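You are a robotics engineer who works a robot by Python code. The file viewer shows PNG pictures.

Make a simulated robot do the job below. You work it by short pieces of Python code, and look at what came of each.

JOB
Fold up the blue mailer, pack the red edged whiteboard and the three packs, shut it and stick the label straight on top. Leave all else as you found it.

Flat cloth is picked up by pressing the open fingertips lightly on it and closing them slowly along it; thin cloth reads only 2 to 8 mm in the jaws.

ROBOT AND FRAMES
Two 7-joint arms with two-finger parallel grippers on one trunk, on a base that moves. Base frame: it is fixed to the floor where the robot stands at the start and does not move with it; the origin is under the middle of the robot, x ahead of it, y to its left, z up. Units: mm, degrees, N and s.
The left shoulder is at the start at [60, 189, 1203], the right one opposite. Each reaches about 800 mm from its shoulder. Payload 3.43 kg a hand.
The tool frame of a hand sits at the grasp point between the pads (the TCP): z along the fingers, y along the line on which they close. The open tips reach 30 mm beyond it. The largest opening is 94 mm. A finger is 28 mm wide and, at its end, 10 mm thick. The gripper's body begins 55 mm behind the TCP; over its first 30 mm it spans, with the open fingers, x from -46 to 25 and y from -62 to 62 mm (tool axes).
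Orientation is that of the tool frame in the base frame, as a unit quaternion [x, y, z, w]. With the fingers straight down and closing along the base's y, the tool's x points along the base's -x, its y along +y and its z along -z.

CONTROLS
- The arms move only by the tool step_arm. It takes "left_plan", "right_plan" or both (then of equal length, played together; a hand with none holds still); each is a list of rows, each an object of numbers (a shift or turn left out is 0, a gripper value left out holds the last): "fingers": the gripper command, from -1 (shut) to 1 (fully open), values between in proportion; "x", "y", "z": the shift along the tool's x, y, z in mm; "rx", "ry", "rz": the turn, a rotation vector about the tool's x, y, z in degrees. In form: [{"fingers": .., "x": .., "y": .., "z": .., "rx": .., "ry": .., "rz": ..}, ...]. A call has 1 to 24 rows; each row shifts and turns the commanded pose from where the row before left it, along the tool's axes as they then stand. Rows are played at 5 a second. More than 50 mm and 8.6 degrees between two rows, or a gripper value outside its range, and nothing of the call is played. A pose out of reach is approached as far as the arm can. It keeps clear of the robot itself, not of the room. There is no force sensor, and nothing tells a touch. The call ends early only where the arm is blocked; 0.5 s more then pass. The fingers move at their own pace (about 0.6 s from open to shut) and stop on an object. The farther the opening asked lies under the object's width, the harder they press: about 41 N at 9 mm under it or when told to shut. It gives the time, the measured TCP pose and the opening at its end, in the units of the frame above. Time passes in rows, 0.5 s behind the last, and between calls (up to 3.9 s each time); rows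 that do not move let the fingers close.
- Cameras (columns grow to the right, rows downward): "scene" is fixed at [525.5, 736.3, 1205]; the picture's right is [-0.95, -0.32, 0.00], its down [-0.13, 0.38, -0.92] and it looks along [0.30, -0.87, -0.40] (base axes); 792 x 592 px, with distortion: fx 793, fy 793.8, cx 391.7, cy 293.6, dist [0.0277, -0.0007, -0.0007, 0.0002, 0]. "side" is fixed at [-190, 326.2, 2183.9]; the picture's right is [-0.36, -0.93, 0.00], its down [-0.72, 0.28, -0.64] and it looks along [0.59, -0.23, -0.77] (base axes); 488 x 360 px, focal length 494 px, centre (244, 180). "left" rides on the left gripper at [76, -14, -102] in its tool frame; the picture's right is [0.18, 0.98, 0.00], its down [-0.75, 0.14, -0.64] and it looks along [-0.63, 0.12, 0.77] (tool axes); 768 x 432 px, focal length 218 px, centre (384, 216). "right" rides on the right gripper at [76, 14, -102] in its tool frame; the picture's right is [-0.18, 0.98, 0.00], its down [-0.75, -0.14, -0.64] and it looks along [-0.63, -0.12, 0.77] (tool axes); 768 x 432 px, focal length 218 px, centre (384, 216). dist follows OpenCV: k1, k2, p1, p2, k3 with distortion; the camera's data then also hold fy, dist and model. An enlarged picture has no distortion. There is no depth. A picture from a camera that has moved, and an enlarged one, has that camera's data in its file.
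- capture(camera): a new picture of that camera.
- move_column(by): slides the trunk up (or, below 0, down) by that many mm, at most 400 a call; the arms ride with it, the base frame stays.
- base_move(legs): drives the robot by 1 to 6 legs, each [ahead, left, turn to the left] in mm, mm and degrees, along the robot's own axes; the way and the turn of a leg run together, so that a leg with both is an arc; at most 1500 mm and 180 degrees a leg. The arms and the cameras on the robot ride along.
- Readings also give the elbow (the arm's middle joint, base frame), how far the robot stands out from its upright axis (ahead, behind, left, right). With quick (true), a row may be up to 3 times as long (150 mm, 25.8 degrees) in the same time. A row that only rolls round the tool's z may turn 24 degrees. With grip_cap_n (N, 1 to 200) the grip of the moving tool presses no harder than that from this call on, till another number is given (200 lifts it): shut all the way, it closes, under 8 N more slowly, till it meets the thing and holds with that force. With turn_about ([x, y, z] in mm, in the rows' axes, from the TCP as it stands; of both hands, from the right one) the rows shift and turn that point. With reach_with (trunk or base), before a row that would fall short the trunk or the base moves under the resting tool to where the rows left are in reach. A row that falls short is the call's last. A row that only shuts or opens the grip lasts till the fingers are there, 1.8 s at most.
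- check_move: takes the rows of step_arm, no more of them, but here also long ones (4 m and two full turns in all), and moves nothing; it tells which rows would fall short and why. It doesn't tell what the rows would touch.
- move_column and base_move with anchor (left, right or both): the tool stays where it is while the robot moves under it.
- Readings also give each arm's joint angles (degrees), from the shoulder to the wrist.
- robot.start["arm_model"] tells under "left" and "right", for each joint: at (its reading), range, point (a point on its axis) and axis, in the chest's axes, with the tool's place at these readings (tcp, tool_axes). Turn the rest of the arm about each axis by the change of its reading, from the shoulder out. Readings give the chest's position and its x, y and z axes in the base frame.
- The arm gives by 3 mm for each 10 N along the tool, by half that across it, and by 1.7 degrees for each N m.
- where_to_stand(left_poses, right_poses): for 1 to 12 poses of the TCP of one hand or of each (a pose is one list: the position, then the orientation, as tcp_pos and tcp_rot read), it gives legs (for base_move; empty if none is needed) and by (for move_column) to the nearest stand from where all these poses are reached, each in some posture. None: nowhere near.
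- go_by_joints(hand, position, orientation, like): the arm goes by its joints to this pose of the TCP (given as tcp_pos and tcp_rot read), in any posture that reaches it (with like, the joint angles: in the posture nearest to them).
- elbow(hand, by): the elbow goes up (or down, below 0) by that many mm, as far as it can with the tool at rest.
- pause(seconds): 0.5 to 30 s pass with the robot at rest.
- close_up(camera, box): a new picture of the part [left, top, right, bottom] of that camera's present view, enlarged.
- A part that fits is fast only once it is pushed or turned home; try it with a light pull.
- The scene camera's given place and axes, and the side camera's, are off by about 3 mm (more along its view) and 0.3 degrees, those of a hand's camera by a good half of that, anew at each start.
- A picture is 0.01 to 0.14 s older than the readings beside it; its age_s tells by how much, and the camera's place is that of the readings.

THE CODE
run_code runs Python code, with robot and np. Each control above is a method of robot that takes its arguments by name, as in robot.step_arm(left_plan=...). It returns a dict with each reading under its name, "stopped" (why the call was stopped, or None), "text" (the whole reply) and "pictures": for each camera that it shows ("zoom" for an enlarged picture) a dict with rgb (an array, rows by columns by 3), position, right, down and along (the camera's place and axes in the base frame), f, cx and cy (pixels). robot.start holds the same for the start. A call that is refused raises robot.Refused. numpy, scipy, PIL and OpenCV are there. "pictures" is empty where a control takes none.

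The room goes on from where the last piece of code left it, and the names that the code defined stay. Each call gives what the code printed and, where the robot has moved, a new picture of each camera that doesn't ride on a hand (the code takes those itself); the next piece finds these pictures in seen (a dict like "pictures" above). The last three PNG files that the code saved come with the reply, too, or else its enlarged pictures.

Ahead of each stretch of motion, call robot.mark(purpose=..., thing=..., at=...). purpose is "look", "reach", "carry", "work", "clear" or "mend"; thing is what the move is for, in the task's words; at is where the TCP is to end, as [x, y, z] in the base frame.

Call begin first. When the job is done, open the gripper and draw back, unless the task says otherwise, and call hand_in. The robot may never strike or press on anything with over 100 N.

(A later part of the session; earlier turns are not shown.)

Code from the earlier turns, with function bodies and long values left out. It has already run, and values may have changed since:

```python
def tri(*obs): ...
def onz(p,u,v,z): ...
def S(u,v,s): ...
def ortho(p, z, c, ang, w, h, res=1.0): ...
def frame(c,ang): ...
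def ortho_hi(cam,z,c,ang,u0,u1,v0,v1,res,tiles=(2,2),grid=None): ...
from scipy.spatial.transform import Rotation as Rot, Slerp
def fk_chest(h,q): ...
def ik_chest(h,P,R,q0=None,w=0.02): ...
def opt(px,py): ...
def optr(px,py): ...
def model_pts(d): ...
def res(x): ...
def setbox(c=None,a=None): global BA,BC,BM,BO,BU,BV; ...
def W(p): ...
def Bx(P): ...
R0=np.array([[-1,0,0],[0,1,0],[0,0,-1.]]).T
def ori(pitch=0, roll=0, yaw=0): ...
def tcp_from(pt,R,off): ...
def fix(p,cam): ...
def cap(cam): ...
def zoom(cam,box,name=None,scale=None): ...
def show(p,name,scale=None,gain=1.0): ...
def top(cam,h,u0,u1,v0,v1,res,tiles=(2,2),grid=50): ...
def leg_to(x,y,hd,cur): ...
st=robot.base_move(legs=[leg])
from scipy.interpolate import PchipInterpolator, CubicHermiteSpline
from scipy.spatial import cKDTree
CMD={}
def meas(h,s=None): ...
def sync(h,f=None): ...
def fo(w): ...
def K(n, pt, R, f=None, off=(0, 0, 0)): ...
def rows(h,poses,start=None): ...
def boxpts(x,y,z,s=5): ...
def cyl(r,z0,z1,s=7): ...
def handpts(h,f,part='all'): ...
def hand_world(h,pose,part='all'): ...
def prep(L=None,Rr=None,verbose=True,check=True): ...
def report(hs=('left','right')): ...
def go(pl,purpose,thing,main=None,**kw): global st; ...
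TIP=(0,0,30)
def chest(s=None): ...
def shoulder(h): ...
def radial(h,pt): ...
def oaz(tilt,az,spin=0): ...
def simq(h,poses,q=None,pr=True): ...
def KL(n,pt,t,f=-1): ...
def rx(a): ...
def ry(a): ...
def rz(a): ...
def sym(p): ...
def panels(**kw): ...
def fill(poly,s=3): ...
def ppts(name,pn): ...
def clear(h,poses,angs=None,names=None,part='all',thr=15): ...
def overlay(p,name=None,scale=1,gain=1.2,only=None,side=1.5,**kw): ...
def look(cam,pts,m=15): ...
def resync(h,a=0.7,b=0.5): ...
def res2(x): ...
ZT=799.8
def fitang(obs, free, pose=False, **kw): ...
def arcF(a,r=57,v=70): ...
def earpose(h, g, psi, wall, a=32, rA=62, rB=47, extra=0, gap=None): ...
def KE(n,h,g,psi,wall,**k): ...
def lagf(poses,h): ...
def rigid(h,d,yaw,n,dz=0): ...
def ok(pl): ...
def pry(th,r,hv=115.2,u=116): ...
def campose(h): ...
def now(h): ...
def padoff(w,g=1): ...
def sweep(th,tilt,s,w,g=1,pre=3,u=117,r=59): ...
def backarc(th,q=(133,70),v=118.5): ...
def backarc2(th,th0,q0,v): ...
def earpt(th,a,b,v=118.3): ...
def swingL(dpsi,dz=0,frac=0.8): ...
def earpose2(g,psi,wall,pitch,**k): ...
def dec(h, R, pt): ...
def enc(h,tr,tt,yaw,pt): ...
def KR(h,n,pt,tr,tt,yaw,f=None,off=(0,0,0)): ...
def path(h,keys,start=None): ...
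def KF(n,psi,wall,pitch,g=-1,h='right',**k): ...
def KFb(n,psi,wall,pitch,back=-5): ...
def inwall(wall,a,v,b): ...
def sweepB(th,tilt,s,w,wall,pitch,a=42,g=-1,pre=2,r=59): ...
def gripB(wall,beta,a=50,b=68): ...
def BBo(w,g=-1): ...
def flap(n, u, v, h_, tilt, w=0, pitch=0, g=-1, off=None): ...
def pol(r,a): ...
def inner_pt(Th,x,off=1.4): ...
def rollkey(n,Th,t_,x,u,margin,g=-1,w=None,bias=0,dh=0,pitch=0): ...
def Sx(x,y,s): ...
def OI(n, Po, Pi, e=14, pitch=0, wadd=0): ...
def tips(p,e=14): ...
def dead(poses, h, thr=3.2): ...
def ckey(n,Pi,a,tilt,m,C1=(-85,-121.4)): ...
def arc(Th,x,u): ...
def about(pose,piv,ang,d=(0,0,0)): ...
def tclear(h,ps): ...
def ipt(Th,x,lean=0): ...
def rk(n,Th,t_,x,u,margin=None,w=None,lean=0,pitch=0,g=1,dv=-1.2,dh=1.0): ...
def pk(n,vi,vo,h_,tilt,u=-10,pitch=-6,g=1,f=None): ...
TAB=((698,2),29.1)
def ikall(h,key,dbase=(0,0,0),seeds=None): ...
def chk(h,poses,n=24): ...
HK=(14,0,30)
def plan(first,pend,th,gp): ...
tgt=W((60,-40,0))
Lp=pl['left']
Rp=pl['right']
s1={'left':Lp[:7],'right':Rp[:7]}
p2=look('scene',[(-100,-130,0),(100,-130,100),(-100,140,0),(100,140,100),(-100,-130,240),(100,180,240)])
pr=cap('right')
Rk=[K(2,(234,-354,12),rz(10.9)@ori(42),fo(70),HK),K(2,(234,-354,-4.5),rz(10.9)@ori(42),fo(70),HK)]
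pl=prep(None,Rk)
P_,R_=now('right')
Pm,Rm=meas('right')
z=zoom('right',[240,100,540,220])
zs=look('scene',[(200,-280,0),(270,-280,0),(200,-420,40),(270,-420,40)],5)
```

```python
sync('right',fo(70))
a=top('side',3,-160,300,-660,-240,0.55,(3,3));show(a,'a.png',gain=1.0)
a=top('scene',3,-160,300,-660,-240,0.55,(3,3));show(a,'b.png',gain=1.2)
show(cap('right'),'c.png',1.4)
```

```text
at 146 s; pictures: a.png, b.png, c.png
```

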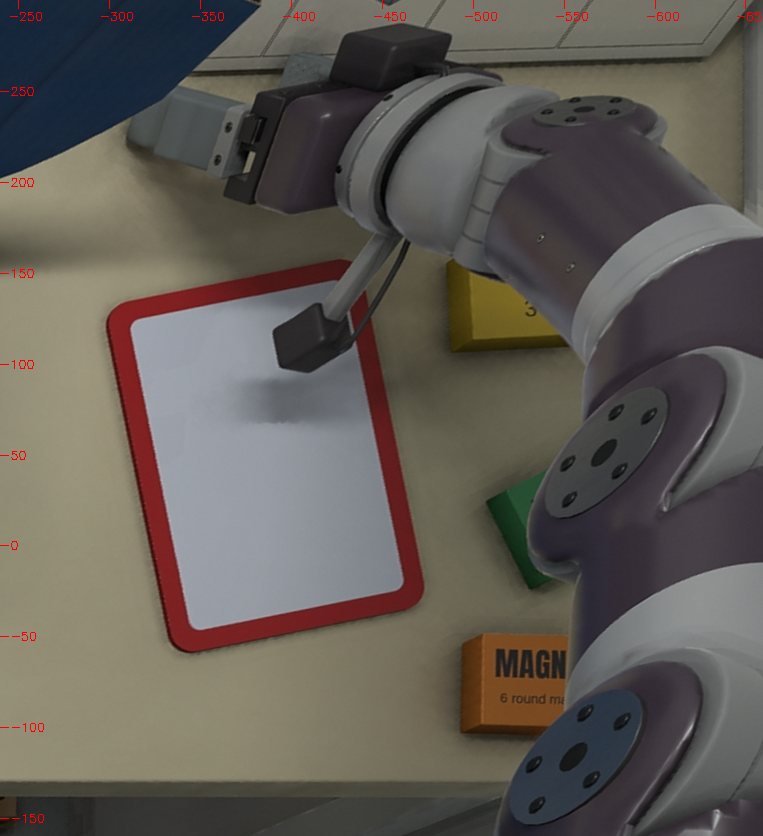

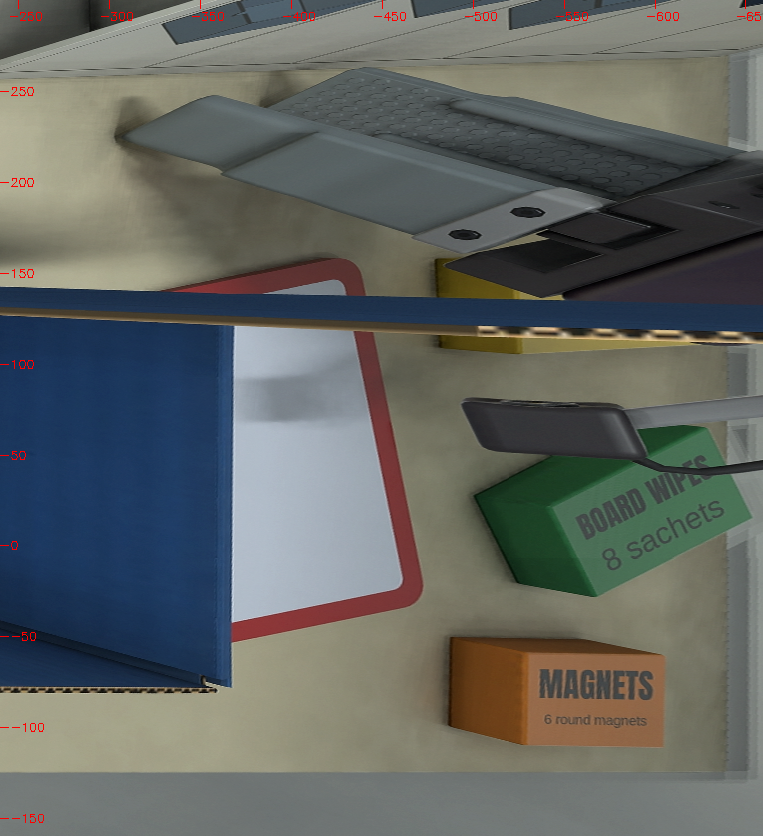

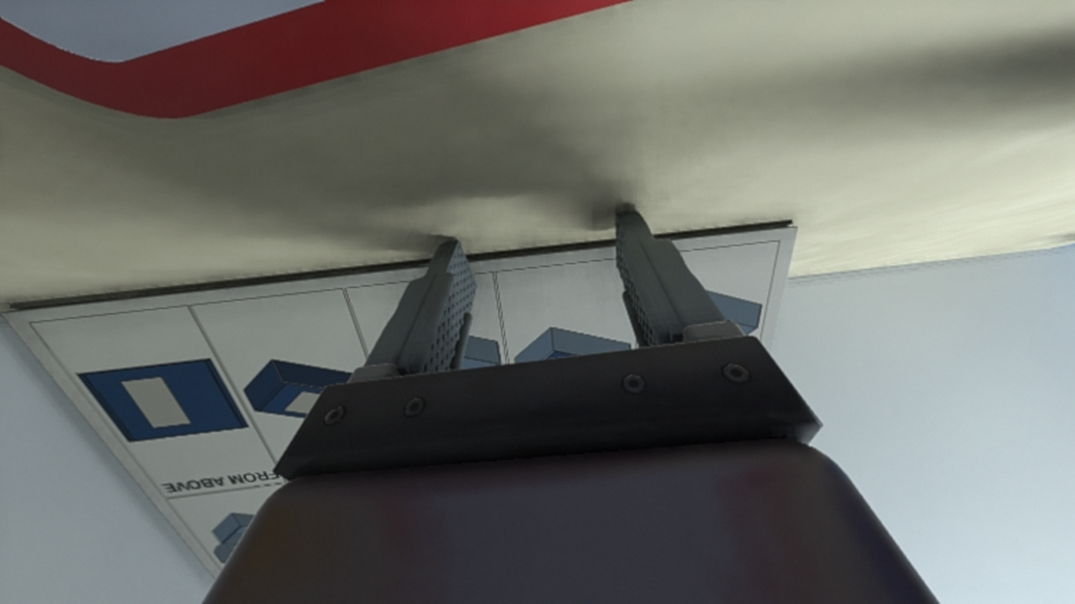

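```python
h0=Bx(CMD['right'][0]+CMD['right'][1]@np.array(HK));print(h0)
bc=np.array([50.,-386.]);th0=11.5
def ax_(a): return np.array([np.cos(np.radians(a)),np.sin(np.radians(a))])
e=bc+(98+9)*ax_(th0)
Rk=[K(5,(e[0],e[1],h0[2]+0.5),rz(th0)@ori(26),fo(70),HK)]
P0,R0_=CMD['right'][:2]
Rp=[]
for s_ in (0.12,0.35,0.62,0.86,1):
    p=h0+(np.array([e[0],e[1],h0[2]+0.3])-h0)*s_
    k=K(1,p,rz(10.9+0.6*s_)@ori(42-16*s_),fo(70),HK);Rp.append(k[1:])
pl=prep(None,Rp);print(np.round(simq('right',Rp,pr=False)))
if ok(pl): go(pl,'reach','whiteboard')
P_,R_=now('right');Pm,Rm=meas('right')
for sg in (1,-1): print(Bx(P_+R_@np.array([14,sg*40,30])).round(1),Bx(Pm+Rm@np.array([14,sg*40,30])).round(1))
z=zoom('right',[240,80,540,220]);show(z,'b.png',1.5,1.2)
zs=look('side',[(130,-300,0),(180,-300,0),(130,-430,30),(180,-430,30)],4);show(zs,'c.png',2,1.3)
```

```text
[ 232.63407749 -353.64602731    0.8382951 ]
rows 5 hand gap min 600 at 4
right max step 18.8 mm 4.3 deg lowest body h 38
every row is in reach
[[ 19.  96.  -2.  38.  58.  23. -81.]
 [ 20.  92.  -1.  44.  55.  22. -79.]
 [ 20.  88.  -1.  50.  48.  22. -74.]
 [ 20.  86.  -1.  54.  42.  22. -68.]
 [ 20.  85.  -1.  56.  38.  23. -65.]]
left box [-112.4  293.2  164.7] meas-cmd [ 1.7  1.  -4.6] [-0.4 -0.3 -0.3] grip 34.7 q [ 21.  44.  -1. 118.   0.  31. -21.]
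right box [ 155.1 -366.3   34.5] meas-cmd [ 0.8 -1.5  0.3] [ 0.2 -0.2  0.1] grip 70.2 q [ 20.  84.  -0.  56.  39.  22. -66.]
[ 149.3 -326.8    2.7] [ 147.8 -326.9    1.5]
[ 165.2 -405.2    2.5] [ 163.8 -405.2    1.3]
at 148 s; pictures: scene, side, b.png, c.png
```

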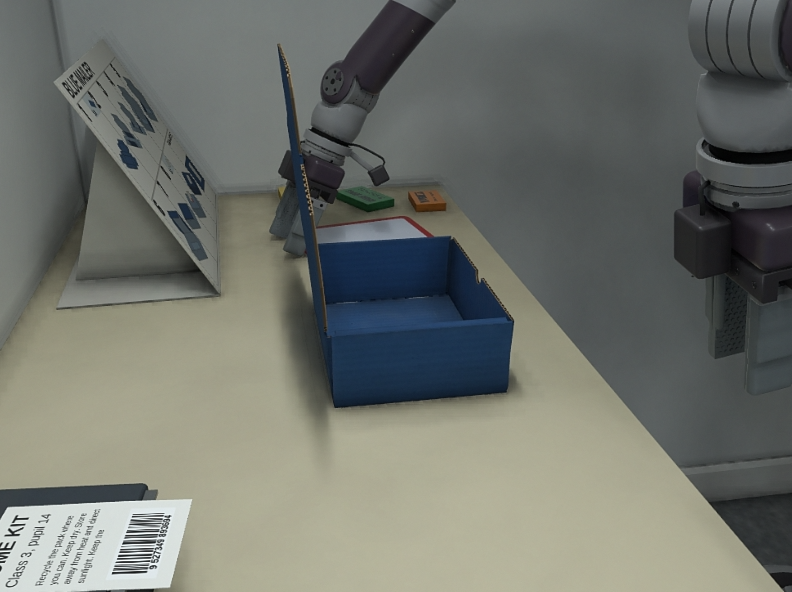

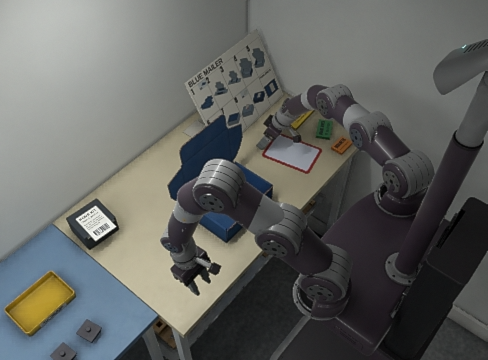

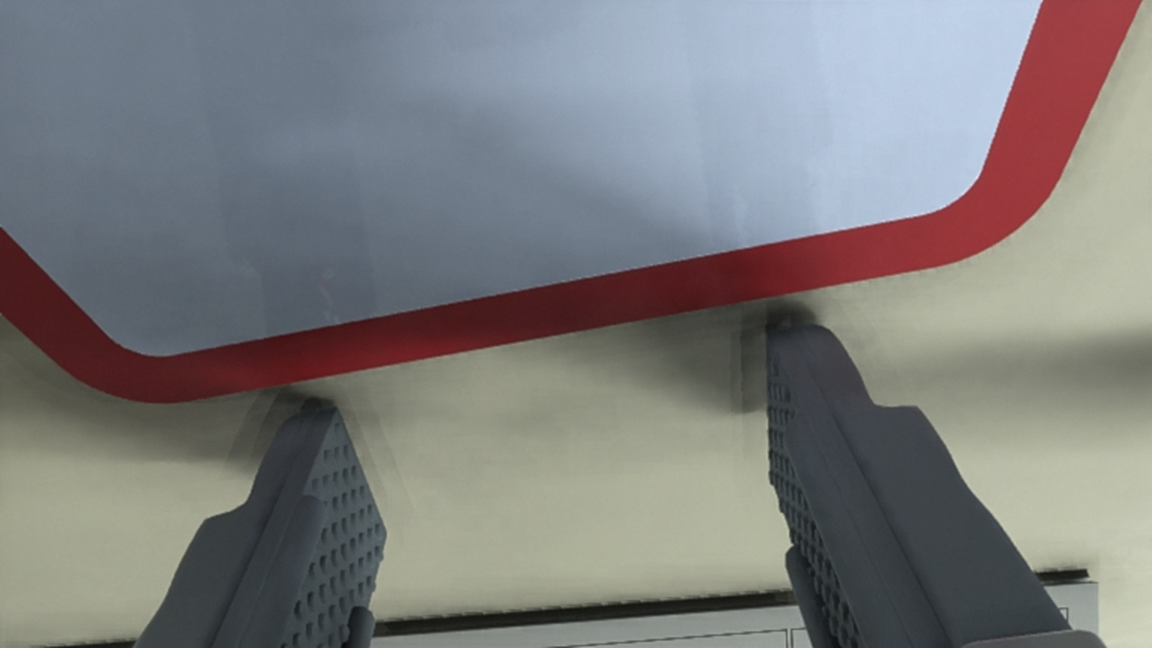

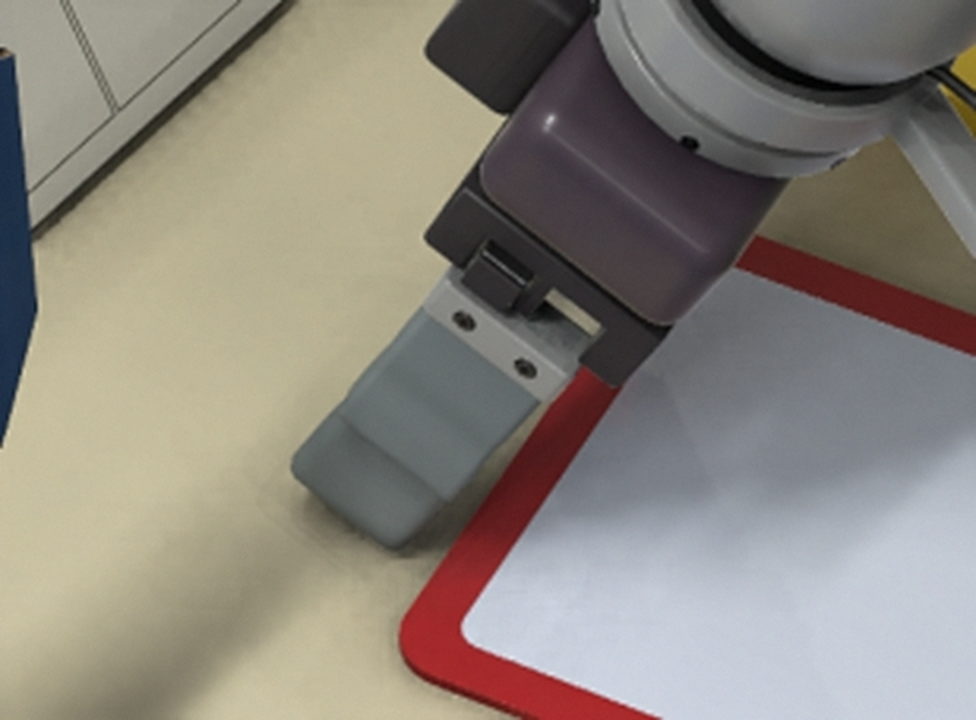

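```python
hh=Bx(CMD['right'][0]+CMD['right'][1]@np.array(HK))[2]-1.3
Ltot=127;th1=-2.5
def bpose(s):
    c=bc.copy();n=50
    for i in range(n):
        a=th0+(th1-th0)*(s*(i+.5)/n)/Ltot;c-=ax_(a)*s/n
    return c,th0+(th1-th0)*s/Ltot
Rp=[]
for s_ in (-3,6,22,44,68,92,112,123,127):
    c,a=bpose(max(s_,0));e=c+(99.5+max(-s_,0))*ax_(a)
    Rp.append(K(1,(e[0],e[1],hh),rz(a)@ori(26-7*max(s_,0)/Ltot),fo(70),HK)[1:])
print(bpose(127))
pl=prep(None,Rp);print(np.round(simq('right',Rp,pr=False))[::2])
if ok(pl): go(pl,'work','whiteboard: pull it to the table edge')
P_,R_=now('right');Pm,Rm=meas('right')
for sg in (1,-1): print(Bx(P_+R_@np.array([14,sg*40,30])).round(1),Bx(Pm+Rm@np.array([14,sg*40,30])).round(1))
a=top('side',3,-220,100,-600,-260,0.45,(2,2));show(a,'a.png',gain=1.0)
a=top('scene',3,-220,100,-600,-260,0.45,(2,2));show(a,'b.png',gain=1.2)
show(cap('right'),'c.png',1.4)
```

```text
(array([ -76.29389694, -395.93954525]), -2.5)
rows 9 hand gap min 600 at 8
right max step 23.7 mm 3.0 deg lowest body h 71
every row is in reach
[[ 20.  84.   0.  57.  39.  22. -67.]
 [ 22.  79.   4.  63.  44.  18. -71.]
 [ 24.  71.  10.  70.  51.  13. -77.]
 [ 26.  63.  20.  74.  60.  10. -84.]
 [ 27.  60.  23.  75.  62.   9. -86.]]
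left box [-112.5  293.1  164.8] meas-cmd [ 1.6  1.  -4.5] [-0.4 -0.3 -0.3] grip 34.7 q [ 21.  44.  -1. 118.   0.  31. -21.]
right box [  28.2 -402.4   34.6] meas-cmd [ 1.6 -2.   1.8] [0.1 0.  0.2] grip 70.2 q [ 27.  60.  23.  75.  61.  10. -85.]
[  26.8 -360.4    4.4] [  26.3 -362.2    1.8]
[  23.8 -440.3    4.2] [  23.  -442.2    1.6]
at 150 s; pictures: scene, side, a.png, b.png, c.png
```

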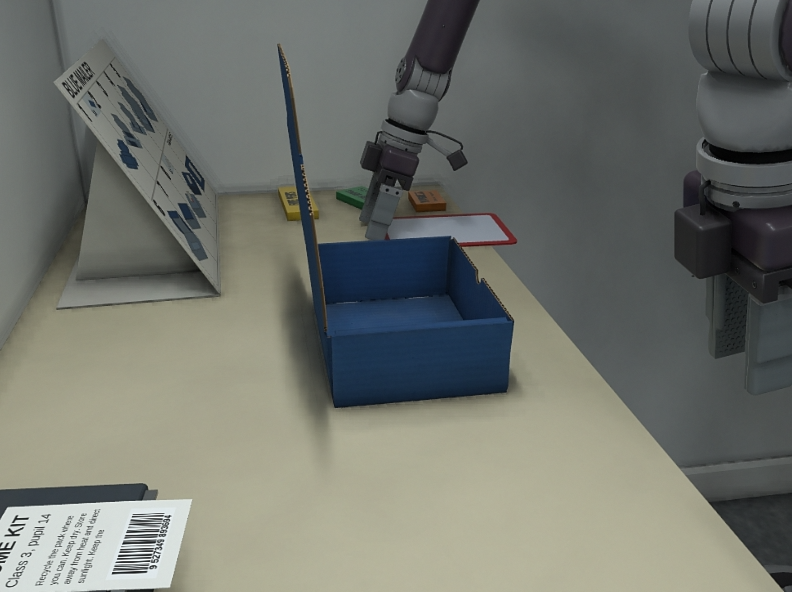

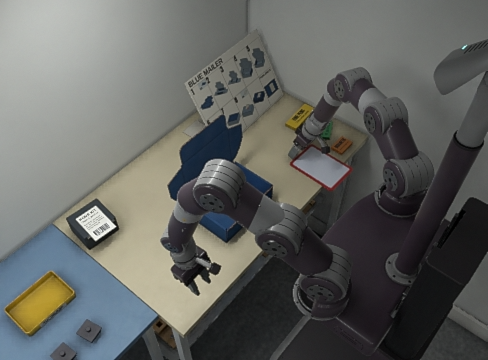

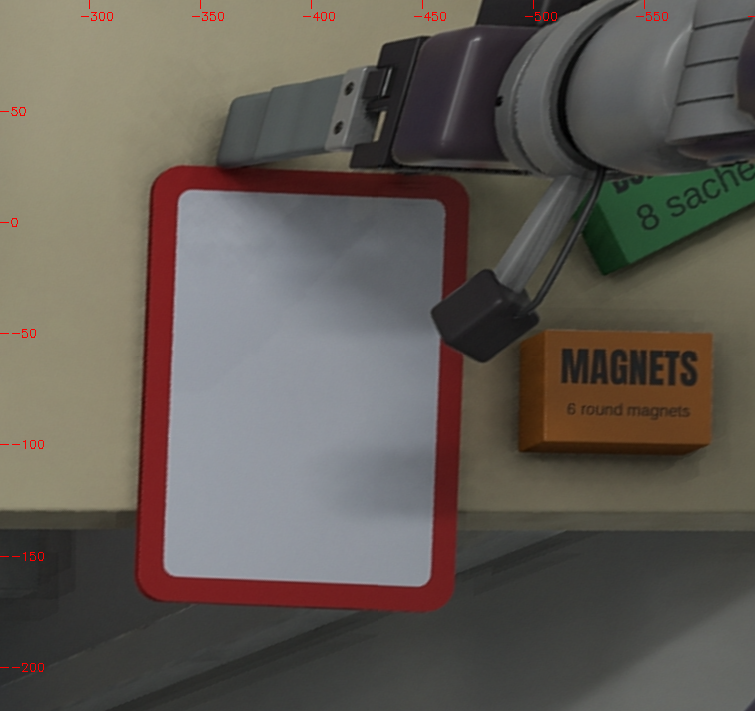

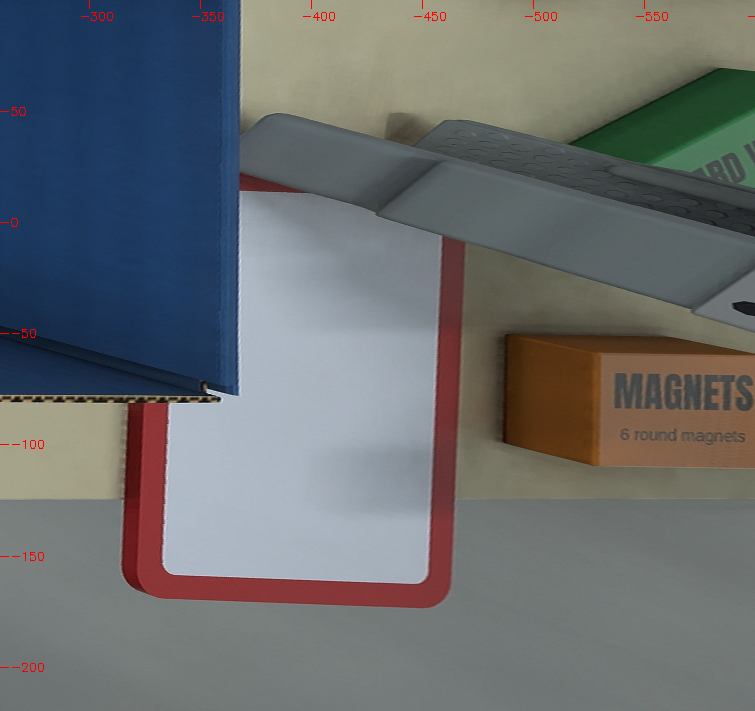

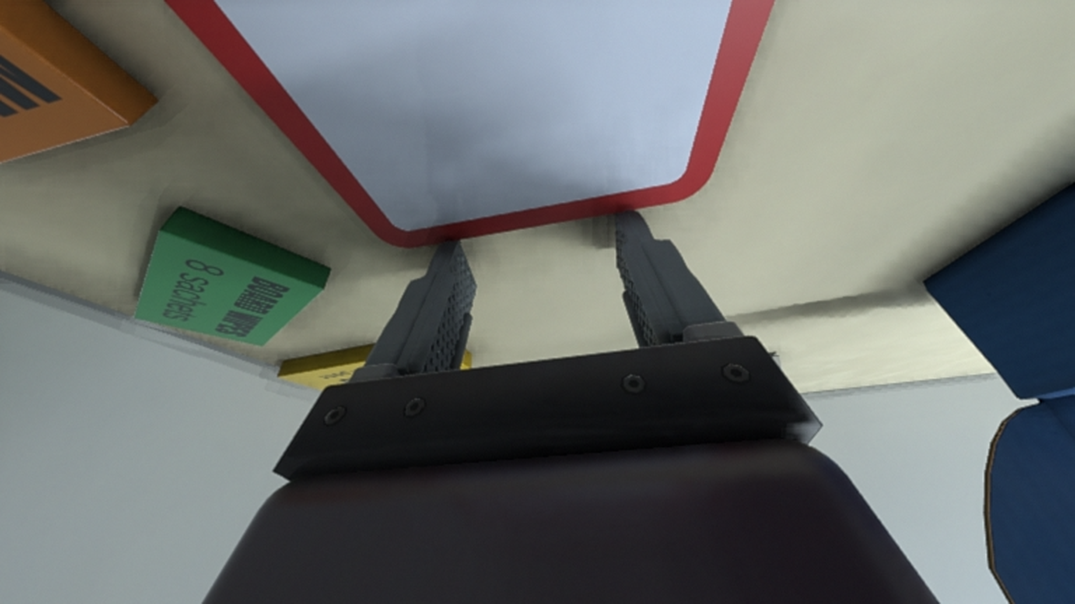

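```python
thb=-2.2;E=np.array([-172,-392.,0]);gp=49
Rg=rz(thb-90)@ori(0,gp,0)
def gk(n,Ept,w,gap,d,R=None,f=None): return K(n,Ept,Rg if R is None else R,fo(w) if f is None else f,(0,-w/2+gap,30-d))
hk=Bx(CMD['right'][0]+CMD['right'][1]@np.array(HK))
Rk=[K(2,hk+[1,0,22],rz(-8)@ori(18),fo(66),HK),K(4,(-55,-398,75),rz(-32)@ori(20,14),fo(52),TIP),K(5,(-175,-394,62),rz(-74)@ori(8,38),fo(40),TIP),gk(4,E,40,4,-14),gk(2,E,40,4,4)]
ps=path('right',Rk)
pl=prep(None,ps);print(np.round(simq('right',ps,pr=False))[::2])
# clearance to the board and the table
uu,vv=np.meshgrid(np.linspace(0,196,50),np.linspace(-70,70,36));BP=np.array([W(E+rz(thb)@[a_,b_,1.5]) for a_,b_ in zip(uu.ravel(),vv.ravel())])
print([round(cKDTree(hand_world('right',p)).query(BP)[0].min()-1.5) for p in ps]);print(tclear('right',ps))
ps2=ps+path('right',[gk(2,E,40,3,18)],start=ps[-1]);chk('right',ps2)
```

```text
rows 17 hand gap min 556 at 8
right max step 33.8 mm 10.0 deg lowest body h 31
every row is in reach
[[ 26.  61.  18.  80.  58.   8. -79.]
 [ 27.  56.  18.  85.  60.   8. -74.]
 [ 32.  30.  52.  78.  83.  12. -88.]
 [ 41.  14.  72.  77.  98.  19. -94.]
 [ 53.   7.  83.  81. 107.  29. -97.]
 [ 63.   8.  86.  82. 109.  38. -95.]
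 [ 66.  15.  90.  76. 114.  45. -95.]
 [ 68.  23.  93.  69. 117.  51. -96.]
 [ 65.  27.  92.  65. 120.  51. -95.]]
[7, 19, 31, 45, 55, 59, 56, 52, 48, 49, 47, 39, 28, 19, 12, 6, 4]
[np.float64(57.7), np.float64(48.4), np.float64(40.9)]
every row is in reach
at 150 s; pictures: scene, side
```

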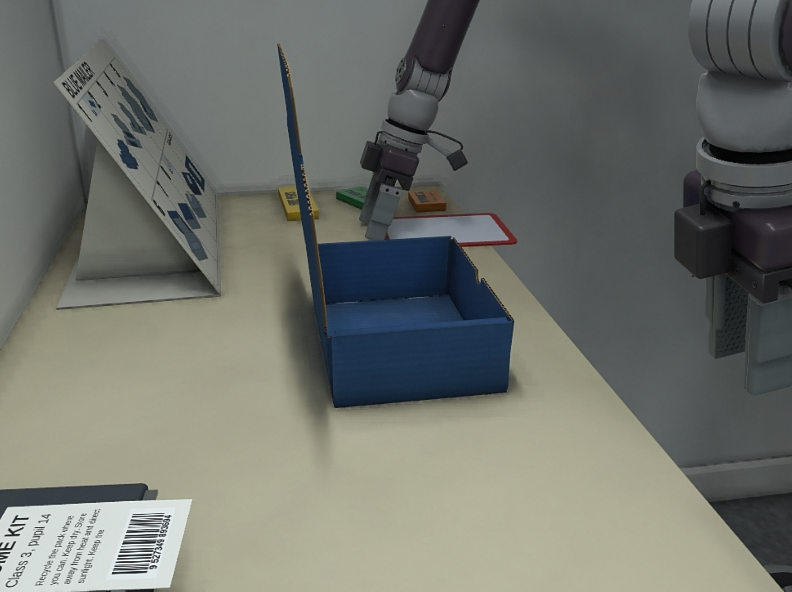

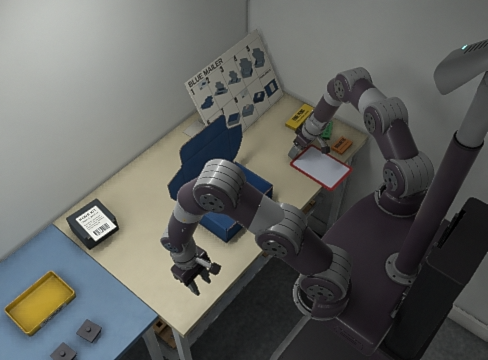

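```python
Rk=[K(2,hk+[1,0,22],rz(-7)@ori(18),fo(66),HK),K(5,(-55,-398,75),rz(-34)@ori(20,15),fo(52),TIP),K(6,(-175,-394,62),rz(-76)@ori(7,39),fo(40),TIP),gk(4,E,40,4,-14),gk(2,E,40,5,0)]
ps=path('right',Rk)
F=E+rz(thb)@[196,0,0]
def Eb(b): return F+rz(thb)@[-196*np.cos(np.radians(b)),0,196*np.sin(np.radians(b))]
def wb(b,p=gp,d=18): ph=np.radians(max(90-p-b,0));return d*np.tan(ph)+3/np.cos(ph)
lift=[gk(2,E,40,3,18)]+[gk(1,Eb(b),wb(b),0,18) for b in (0,5,12,20,28,35,41)]
ps2=ps+path('right',lift,start=ps[-1]);chk('right',ps2);print(np.round(simq('right',ps2,pr=False))[-8:])
pl=prep(None,ps)
if ok(pl):
    go(pl,'reach','whiteboard')
    print(st['right_elbow'],Bx(st['right_elbow']).round())
    pr=cap('right');show(pr,'a.png',1.4,1.1)
    zs=look('scene',[(-230,-330,-20),(-120,-330,0),(-230,-460,60),(-120,-460,60)],5);show(zs,'b.png',1.3,1.3)
    P_,R_=now('right');Pm,Rm=meas('right');print(Bx(P_+R_@np.array([0,-20,30])).round(1),Bx(Pm+Rm@np.array([0,-20,30])).round(1),Bx(CMD['right'][0]+CMD['right'][1]@np.array([0,-20,30])).round(1))
```

```text
every row is in reach
[[ 62.  30.  91.  62. 123.  51. -95.]
 [ 63.  32.  91.  61. 122.  51. -95.]
 [ 63.  27.  92.  65. 121.  51. -95.]
 [ 62.  21.  91.  71. 121.  50. -93.]
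 [ 61.  14.  90.  77. 121.  50. -91.]
 [ 59.   9.  88.  82. 122.  48. -88.]
 [ 56.   5.  86.  85. 122.  47. -85.]
 [ 54.   3.  84.  87. 123.  45. -83.]]
rows 19 hand gap min 554 at 9
right max step 27.7 mm 8.3 deg lowest body h 33
every row is in reach
left box [-112.1  293.   164.7] meas-cmd [ 2.   0.9 -4.6] [-0.3 -0.3 -0.3] grip 34.7 q [ 21.  44.  -1. 117.   0.  31. -21.]
right box [-183.7 -393.4   31.5] meas-cmd [ 1.1 -1.9  0.5] [-0.1  0.1  0. ] grip 40.1 q [ 65.  29.  87.  71. 121.  52. -98.]
[586.5, -500.9, 1240.1] [-342. -385.  440.]
[-174.5 -392.4   -2.1] [-174.3 -393.8   -3.3] [-175.3 -391.9   -3.8]
at 154 s; pictures: scene, side, a.png, b.png
```

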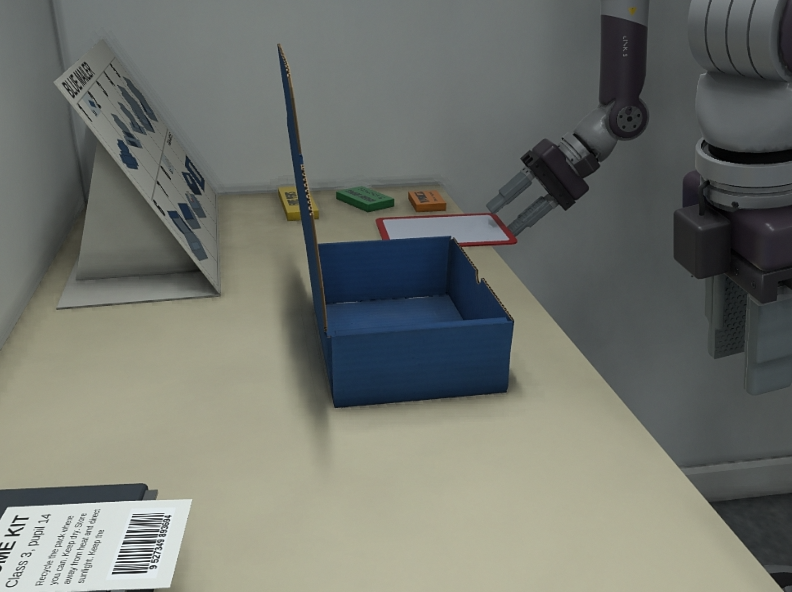

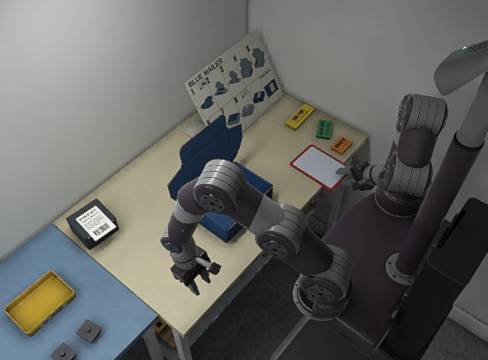

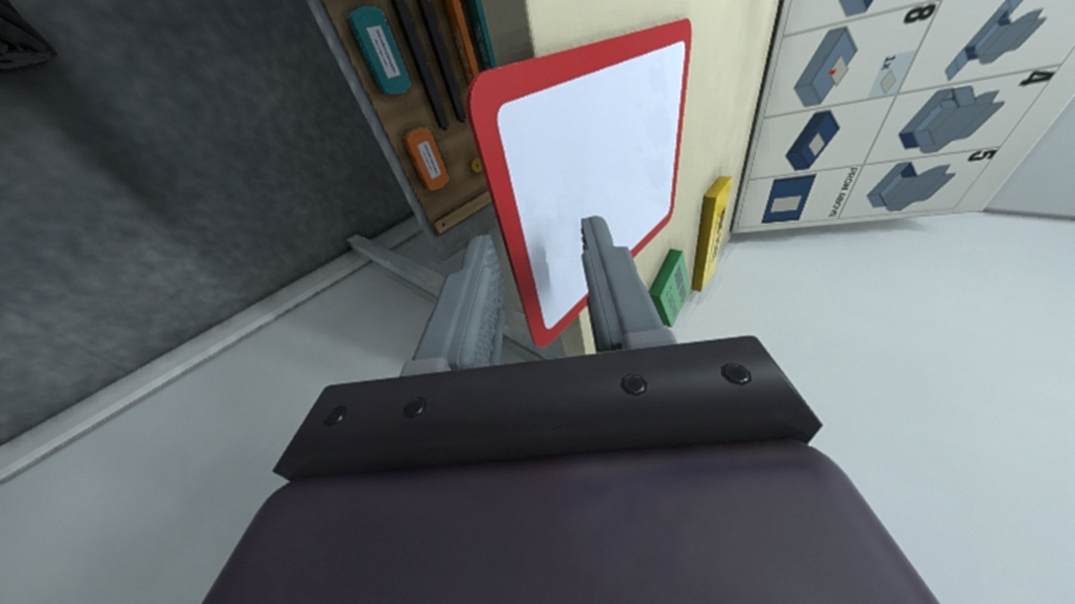

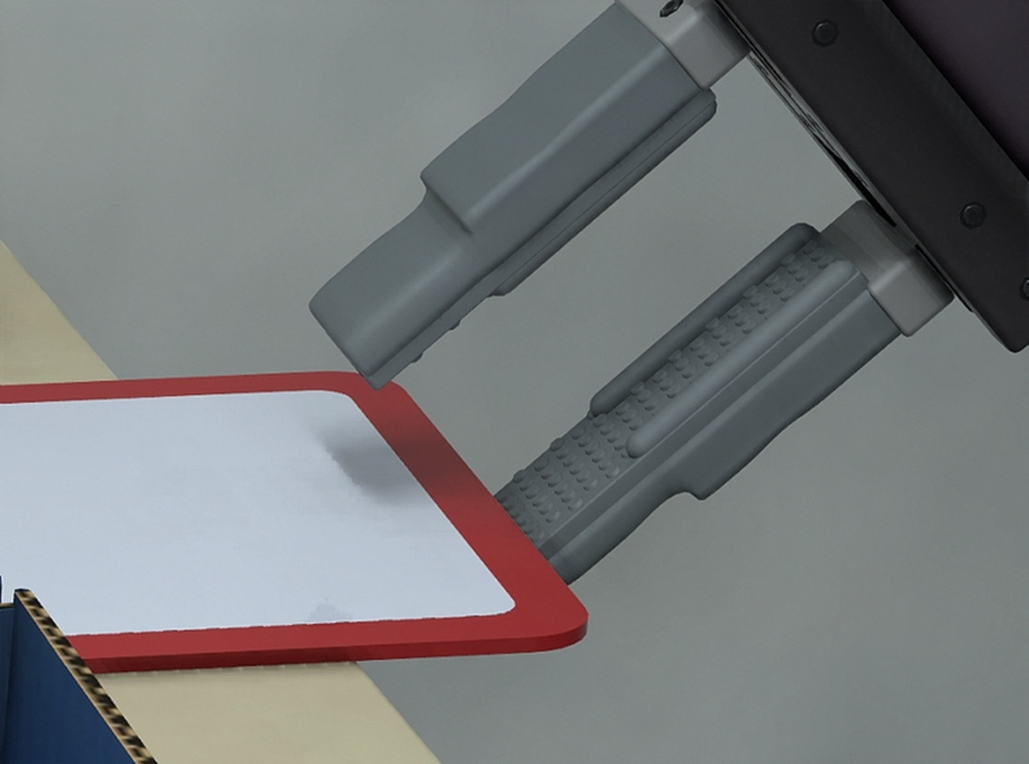

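```python
for px in [(472,125),(505,238),(530,325),(560,55),(660,27)]: print('edge',Bx(onz(pr,*Sx(*px,1.4),ZT+3)).round(1))
a=top('side',17,-130,190,-660,-460,0.36,(3,2));b=top('scene',17,-130,190,-660,-460,0.36,(3,2))
show(np.hstack([a,b]),'a.png',gain=1.15)
z=zoom('right',[550,0,700,110]);show(np.rot90(np.asarray(z['rgb']),1).copy(),'b.png',1.3,1.2)
zs=look('scene',[(170,-480,0),(-110,-480,0),(170,-640,25),(-110,-600,25)],4);show(zs,'c.png',1.5,1.2)
```

```text
edge [-170.4 -334.8    3. ]
edge [-171.8 -381.2    3. ]
edge [-173.7 -437.7    3. ]
edge [-115.4 -324.3    3. ]
edge [ -21.7 -327.7    3. ]
at 154 s; pictures: a.png, b.png, c.png
```

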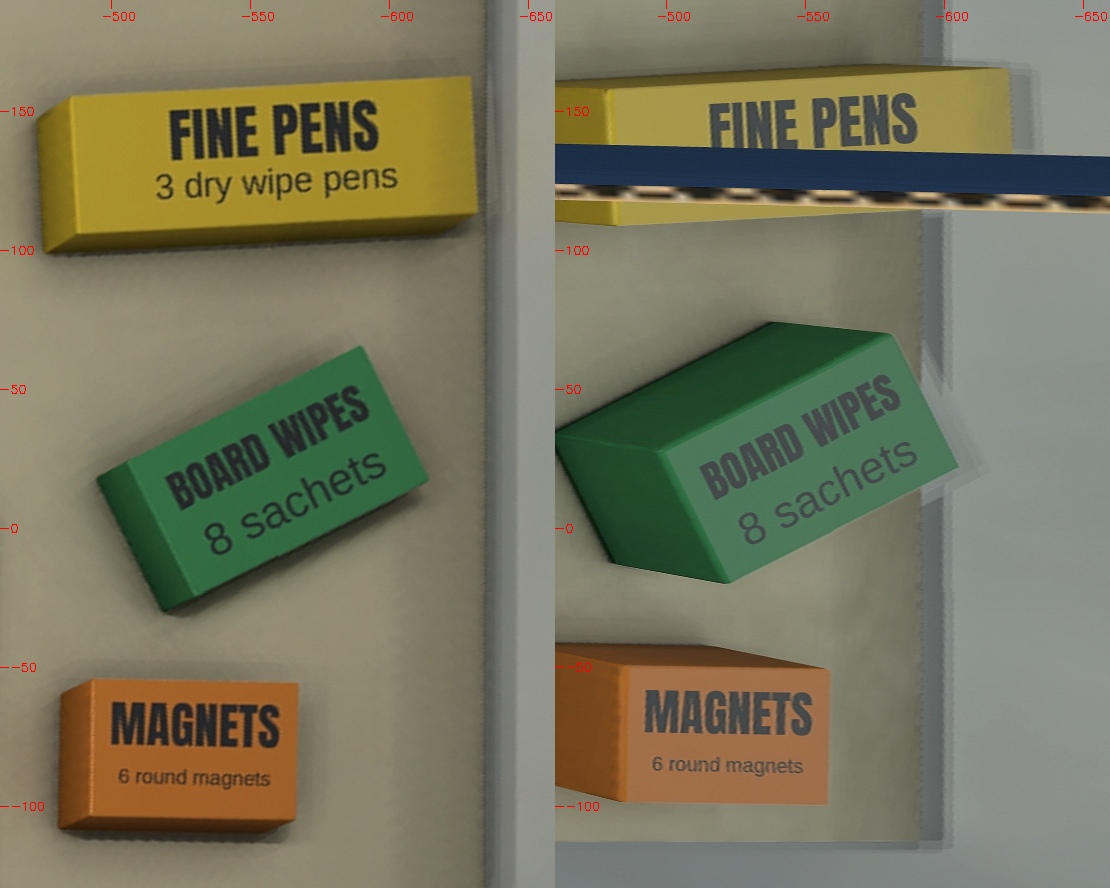

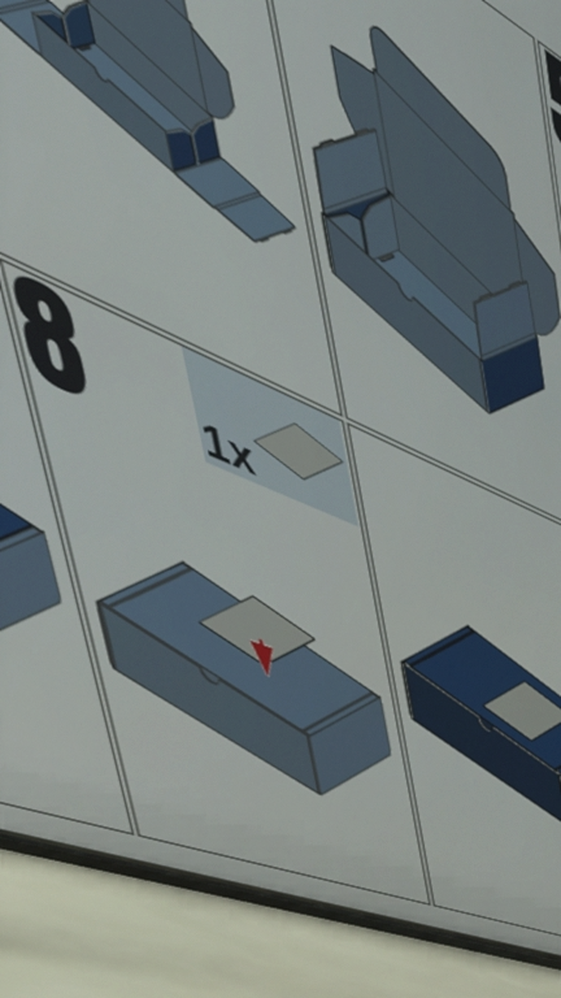

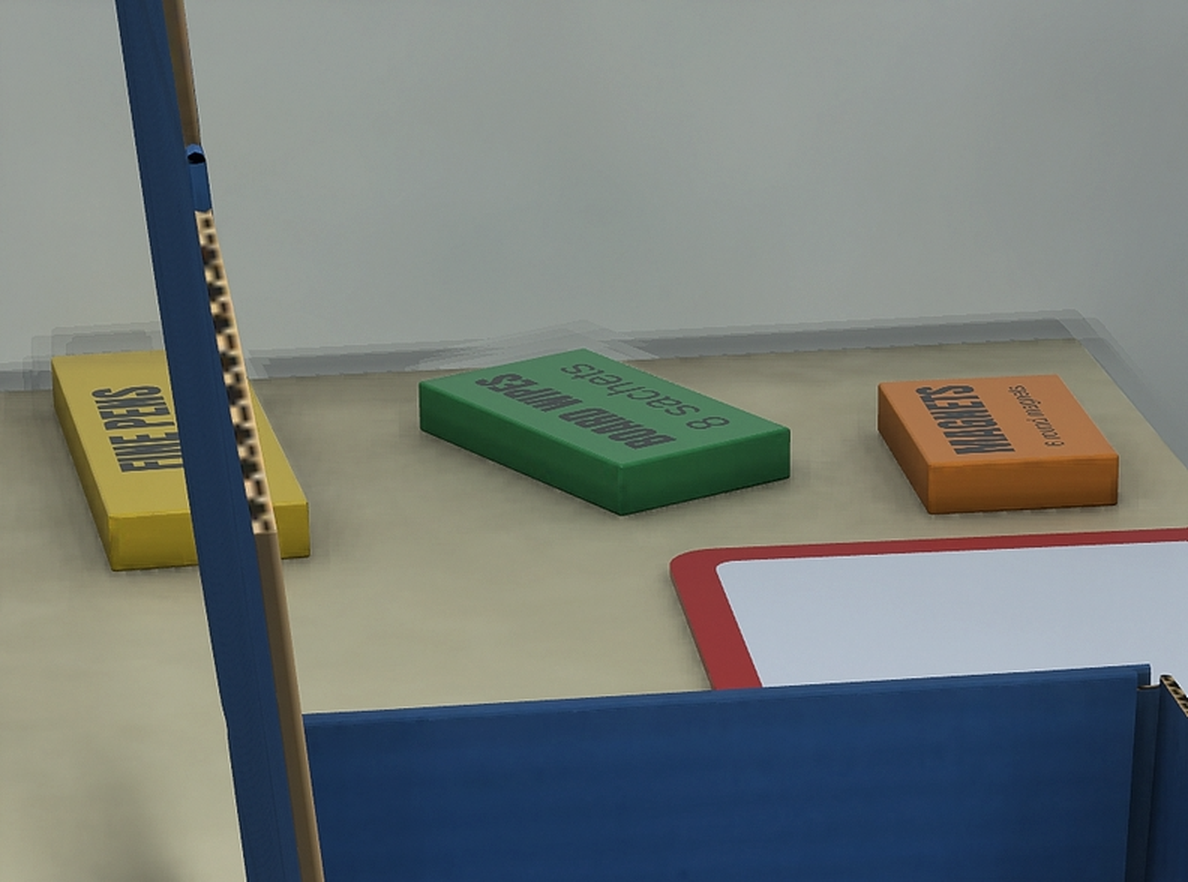

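```python
PK={'yellow':(135.7,-561.3,3.0,143.5,49.5),'green':(22,-563,26,92.4,54.5),'orange':(-78.8,-532.4,-1,74.2,49.3)}
E=np.array([-172.7,-392.,-0.7]);F=E+rz(thb)@[196,0,0]
a=path('right',[gk(2,E,40,3,17)])
b=[gk(1,Eb(b_),wb(b_),g_,18,f=f_)[1:] for b_,g_,f_ in ((0,1.5,fo(32)),(2,0,fo(17)),(7,0,-1),(14,0,-1),(22,0,-1),(30,0,-1),(37,0,-1),(41,0,-1))]
pl=prep(None,a+b)
if ok(pl):
    go(pl,'reach','whiteboard: grasp it',grip_cap_n=14)
    pr=cap('right');show(pr,'a.png',1.4,1.1)
    zs=look('scene',[(-200,-330,0),(40,-330,0),(-200,-460,200),(40,-460,200)],5);show(zs,'b.png',1.3,1.3)
```

```text
rows 10 hand gap min 539 at 9
right max step 26.0 mm 0.0 deg lowest body h 16
every row is in reach
left box [-112.6  293.   164.8] meas-cmd [ 1.6  0.9 -4.5] [-0.4 -0.3 -0.3] grip 34.7 q [ 21.  44.  -0. 117.   0.  31. -21.]
right box [-133.7 -395.8  136.7] meas-cmd [-1.  -2.3 -0.2] [ 0.3  0.1 -0.1] grip 4.1 q [ 54.   7.  78.  91. 124.  46. -85.]
at 157 s; pictures: scene, side, a.png, b.png
```

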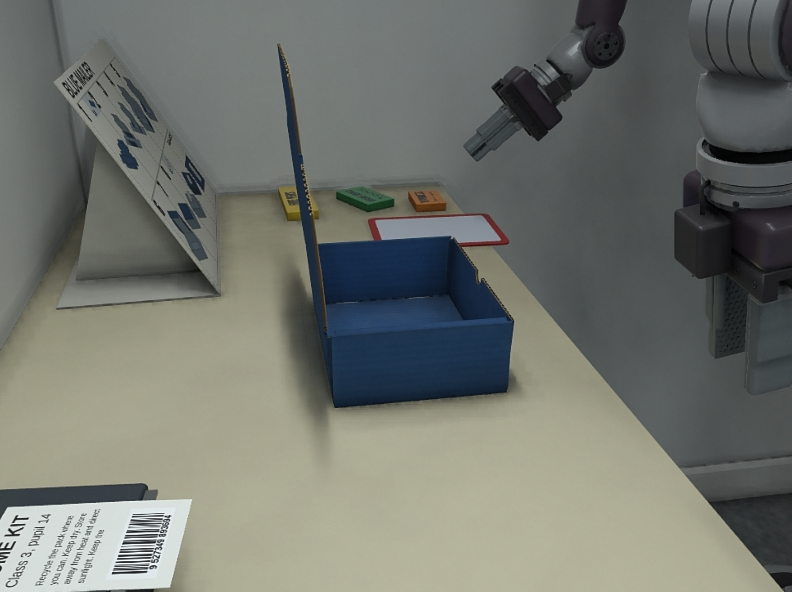

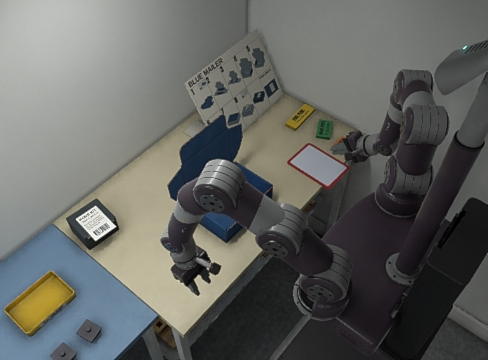

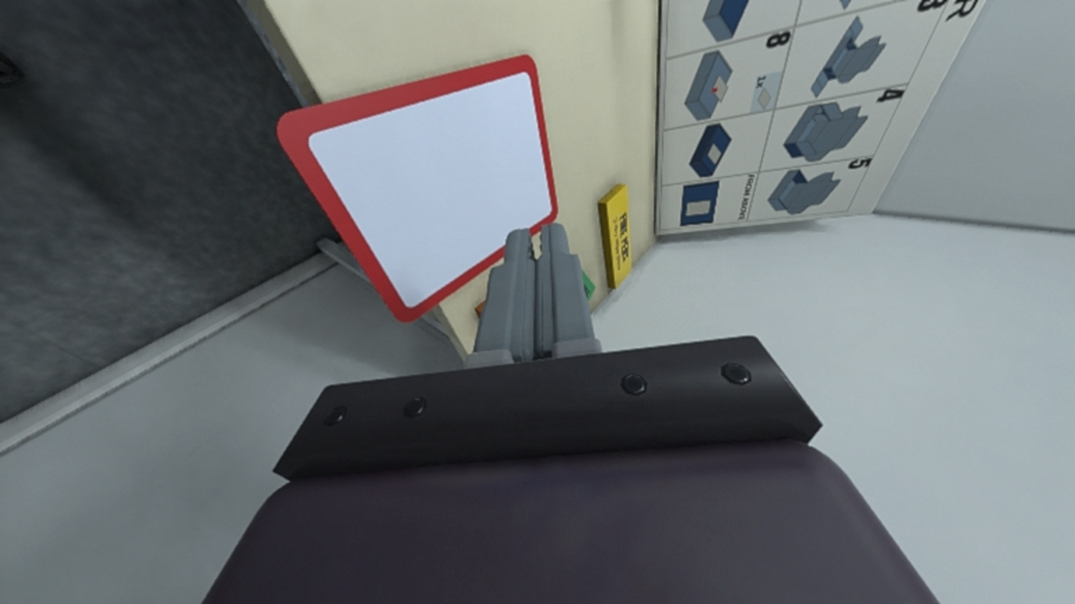

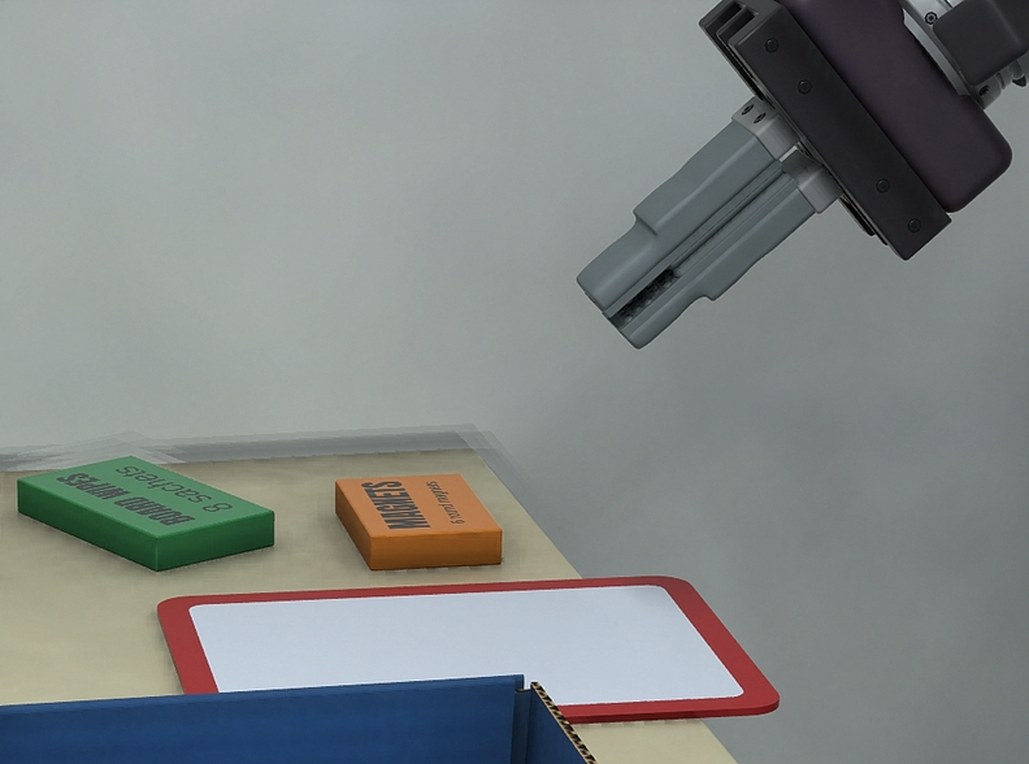

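```python
for px in [(285,155),(340,240),(385,298),(330,102),(480,64)]: print('edge',Bx(onz(pr,*Sx(*px,1.4),ZT+3)).round(1))
a=top('side',3,-220,100,-600,-260,0.45,(2,2));show(a,'a.png',gain=1.0)
def tiltR(fu,fv,yaw): return Rot.from_rotvec(np.radians([fv,-fu,0])).as_matrix()@rz(yaw)@R0
def wpath(h,keys,start=None):
    # keys: (n, wrist point, (fu,fv) tilt, yaw, f); smooth in wrist place and tilt vector
    P,R,f=start or CMD[h];Rb=BM.T@R;z=Rb[:,2];ax=np.cross([0,0,-1.],z);s=np.linalg.norm(ax);an=np.arctan2(s,-z[2])
    T=Rot.from_rotvec(ax/s*an).as_matrix();Y=T.T@Rb@R0.T;d=z[:2]/np.linalg.norm(z[:2])*np.degrees(an)
    Yk=[np.r_[Bx(P)-205*z,d,np.degrees(np.arctan2(Y[1,0],Y[0,0])),f]];t=[0]
    for n,w,fd,yw,f_ in keys: t.append(t[-1]+n);Yk.append(np.r_[w,fd,yw,f_])
    Yk=np.array(Yk);t=np.array(t,float);dd=PchipInterpolator(t,Yk).derivative()(t);dd[0]=.7*(Yk[1]-Yk[0])/t[1];dd[-1]=.5*(Yk[-1]-Yk[-2])/(t[-1]-t[-2])
    out=[]
    for y in CubicHermiteSpline(t,Yk,dd)(np.arange(1,t[-1]+1)):
        Rb=tiltR(y[3],y[4],y[5]);out.append((W(y[:3]+205*Rb[:,2]),BM@Rb,float(np.clip(y[6],-1,1))))
    return out
gp=77;Rg=rz(thb-90)@ori(0,gp,0);E=np.array([-160.,-392,0])
kp=gk(1,E,30,8,-12);wr=Bx(kp[1])-205*Rg[:,2];print(wr,np.abs(tiltR(gp*np.cos(np.radians(thb)),gp*np.sin(np.radians(thb)),thb-90)-Rg).max())
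fd=(gp*np.cos(np.radians(thb)),gp*np.sin(np.radians(thb)))
keys=[(6,(-320,-392,270),(6,-2),-92,fo(20)),(2,(-328,-392,262),(-8,-4),-92,fo(25)),(2,(-335,-390,250),(-6,-16),-92,fo(30)),(3,(-350,-386,220),(14,-20),-92,fo(30)),(10,wr,fd,thb-90,fo(30))]
ps=wpath('right',keys)
for p,q in zip(ps,simq('right',ps,pr=False)): print(Bx(p[0]).round(),np.round(q))
pl=prep(None,ps);print(tclear('right',ps))
```

```text
edge [-159.  -337.6    3. ]
edge [-161.8 -385.8    3. ]
edge [-160.5 -434.1    3. ]
edge [-125.4 -322.8    3. ]
edge [ -18.6 -326.8    3. ]
[-398.91851581 -382.82167644   62.38350088] 1.1102230246251565e-16
[-151. -394.  122.] [ 55.   7.  78.  92. 124.  41. -86.]
[-175. -396.  106.] [ 56.   7.  78.  93. 123.  35. -87.]
[-204. -397.   92.] [ 57.   8.  77.  93. 123.  28. -89.]
[-235. -398.   80.] [ 59.   8.  77.  94. 123.  20. -90.]
[-268. -399.   71.] [ 60.   7.  78.  94. 123.  13. -92.]
[-299. -399.   66.] [ 61.   5.  80.  93. 123.   5. -93.]
[-334. -401.   63.] [ 62.   2.  85.  90. 122.  -4. -93.]
[-357. -406.   59.] [ 63.  -1.  90.  85. 119. -10. -92.]
[-358. -426.   56.] [ 64.  -2.  94.  82.  90. -11. -64.]
[-356. -446.   54.] [ 65.  -0.  94.  82.  57. -14. -31.]
[-345. -452.   47.] [ 66.   2.  94.  81.  33. -16.  -8.]
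[-323. -455.   39.] [ 67.   5.  94.  80.   5. -20.  20.]
[-301. -455.   33.] [ 68.   9.  93.  79. -13. -26.  36.]
[-284. -453.   27.] [ 70.  14.  92.  77. -24. -32.  45.]
[-266. -447.   20.] [ 71.  20.  91.  75. -33. -38.  52.]
[-250. -440.   14.] [ 73.  26.  90.  72. -41. -45.  58.]
[-235. -432.   10.] [ 74.  32.  89.  69. -49. -51.  63.]
[-223. -423.    8.] [ 76.  38.  87.  66. -56. -57.  66.]
[-213. -414.    8.] [ 77.  44.  86.  62. -62. -62.  70.]
[-206. -406.    9.] [ 79.  49.  84.  59. -67. -68.  72.]
[-202. -399.   11.] [ 80.  54.  83.  56. -72. -72.  74.]
[-200. -394.   13.] [ 81.  58.  81.  54. -75. -76.  76.]
[-199. -390.   16.] [ 82.  61.  80.  52. -78. -79.  77.]
rows 23 hand gap min 541 at 0
right max step 35.8 mm 8.8 deg lowest body h -16
every row is in reach
[np.float64(177.6), np.float64(128.0), np.float64(99.0), np.float64(80.7), np.float64(64.8), np.float64(55.3), np.float64(48.2), np.float64(55.0), np.float64(48.5), np.float64(44.6), np.float64(42.7)]
at 157 s; pictures: scene, side, a.png
```

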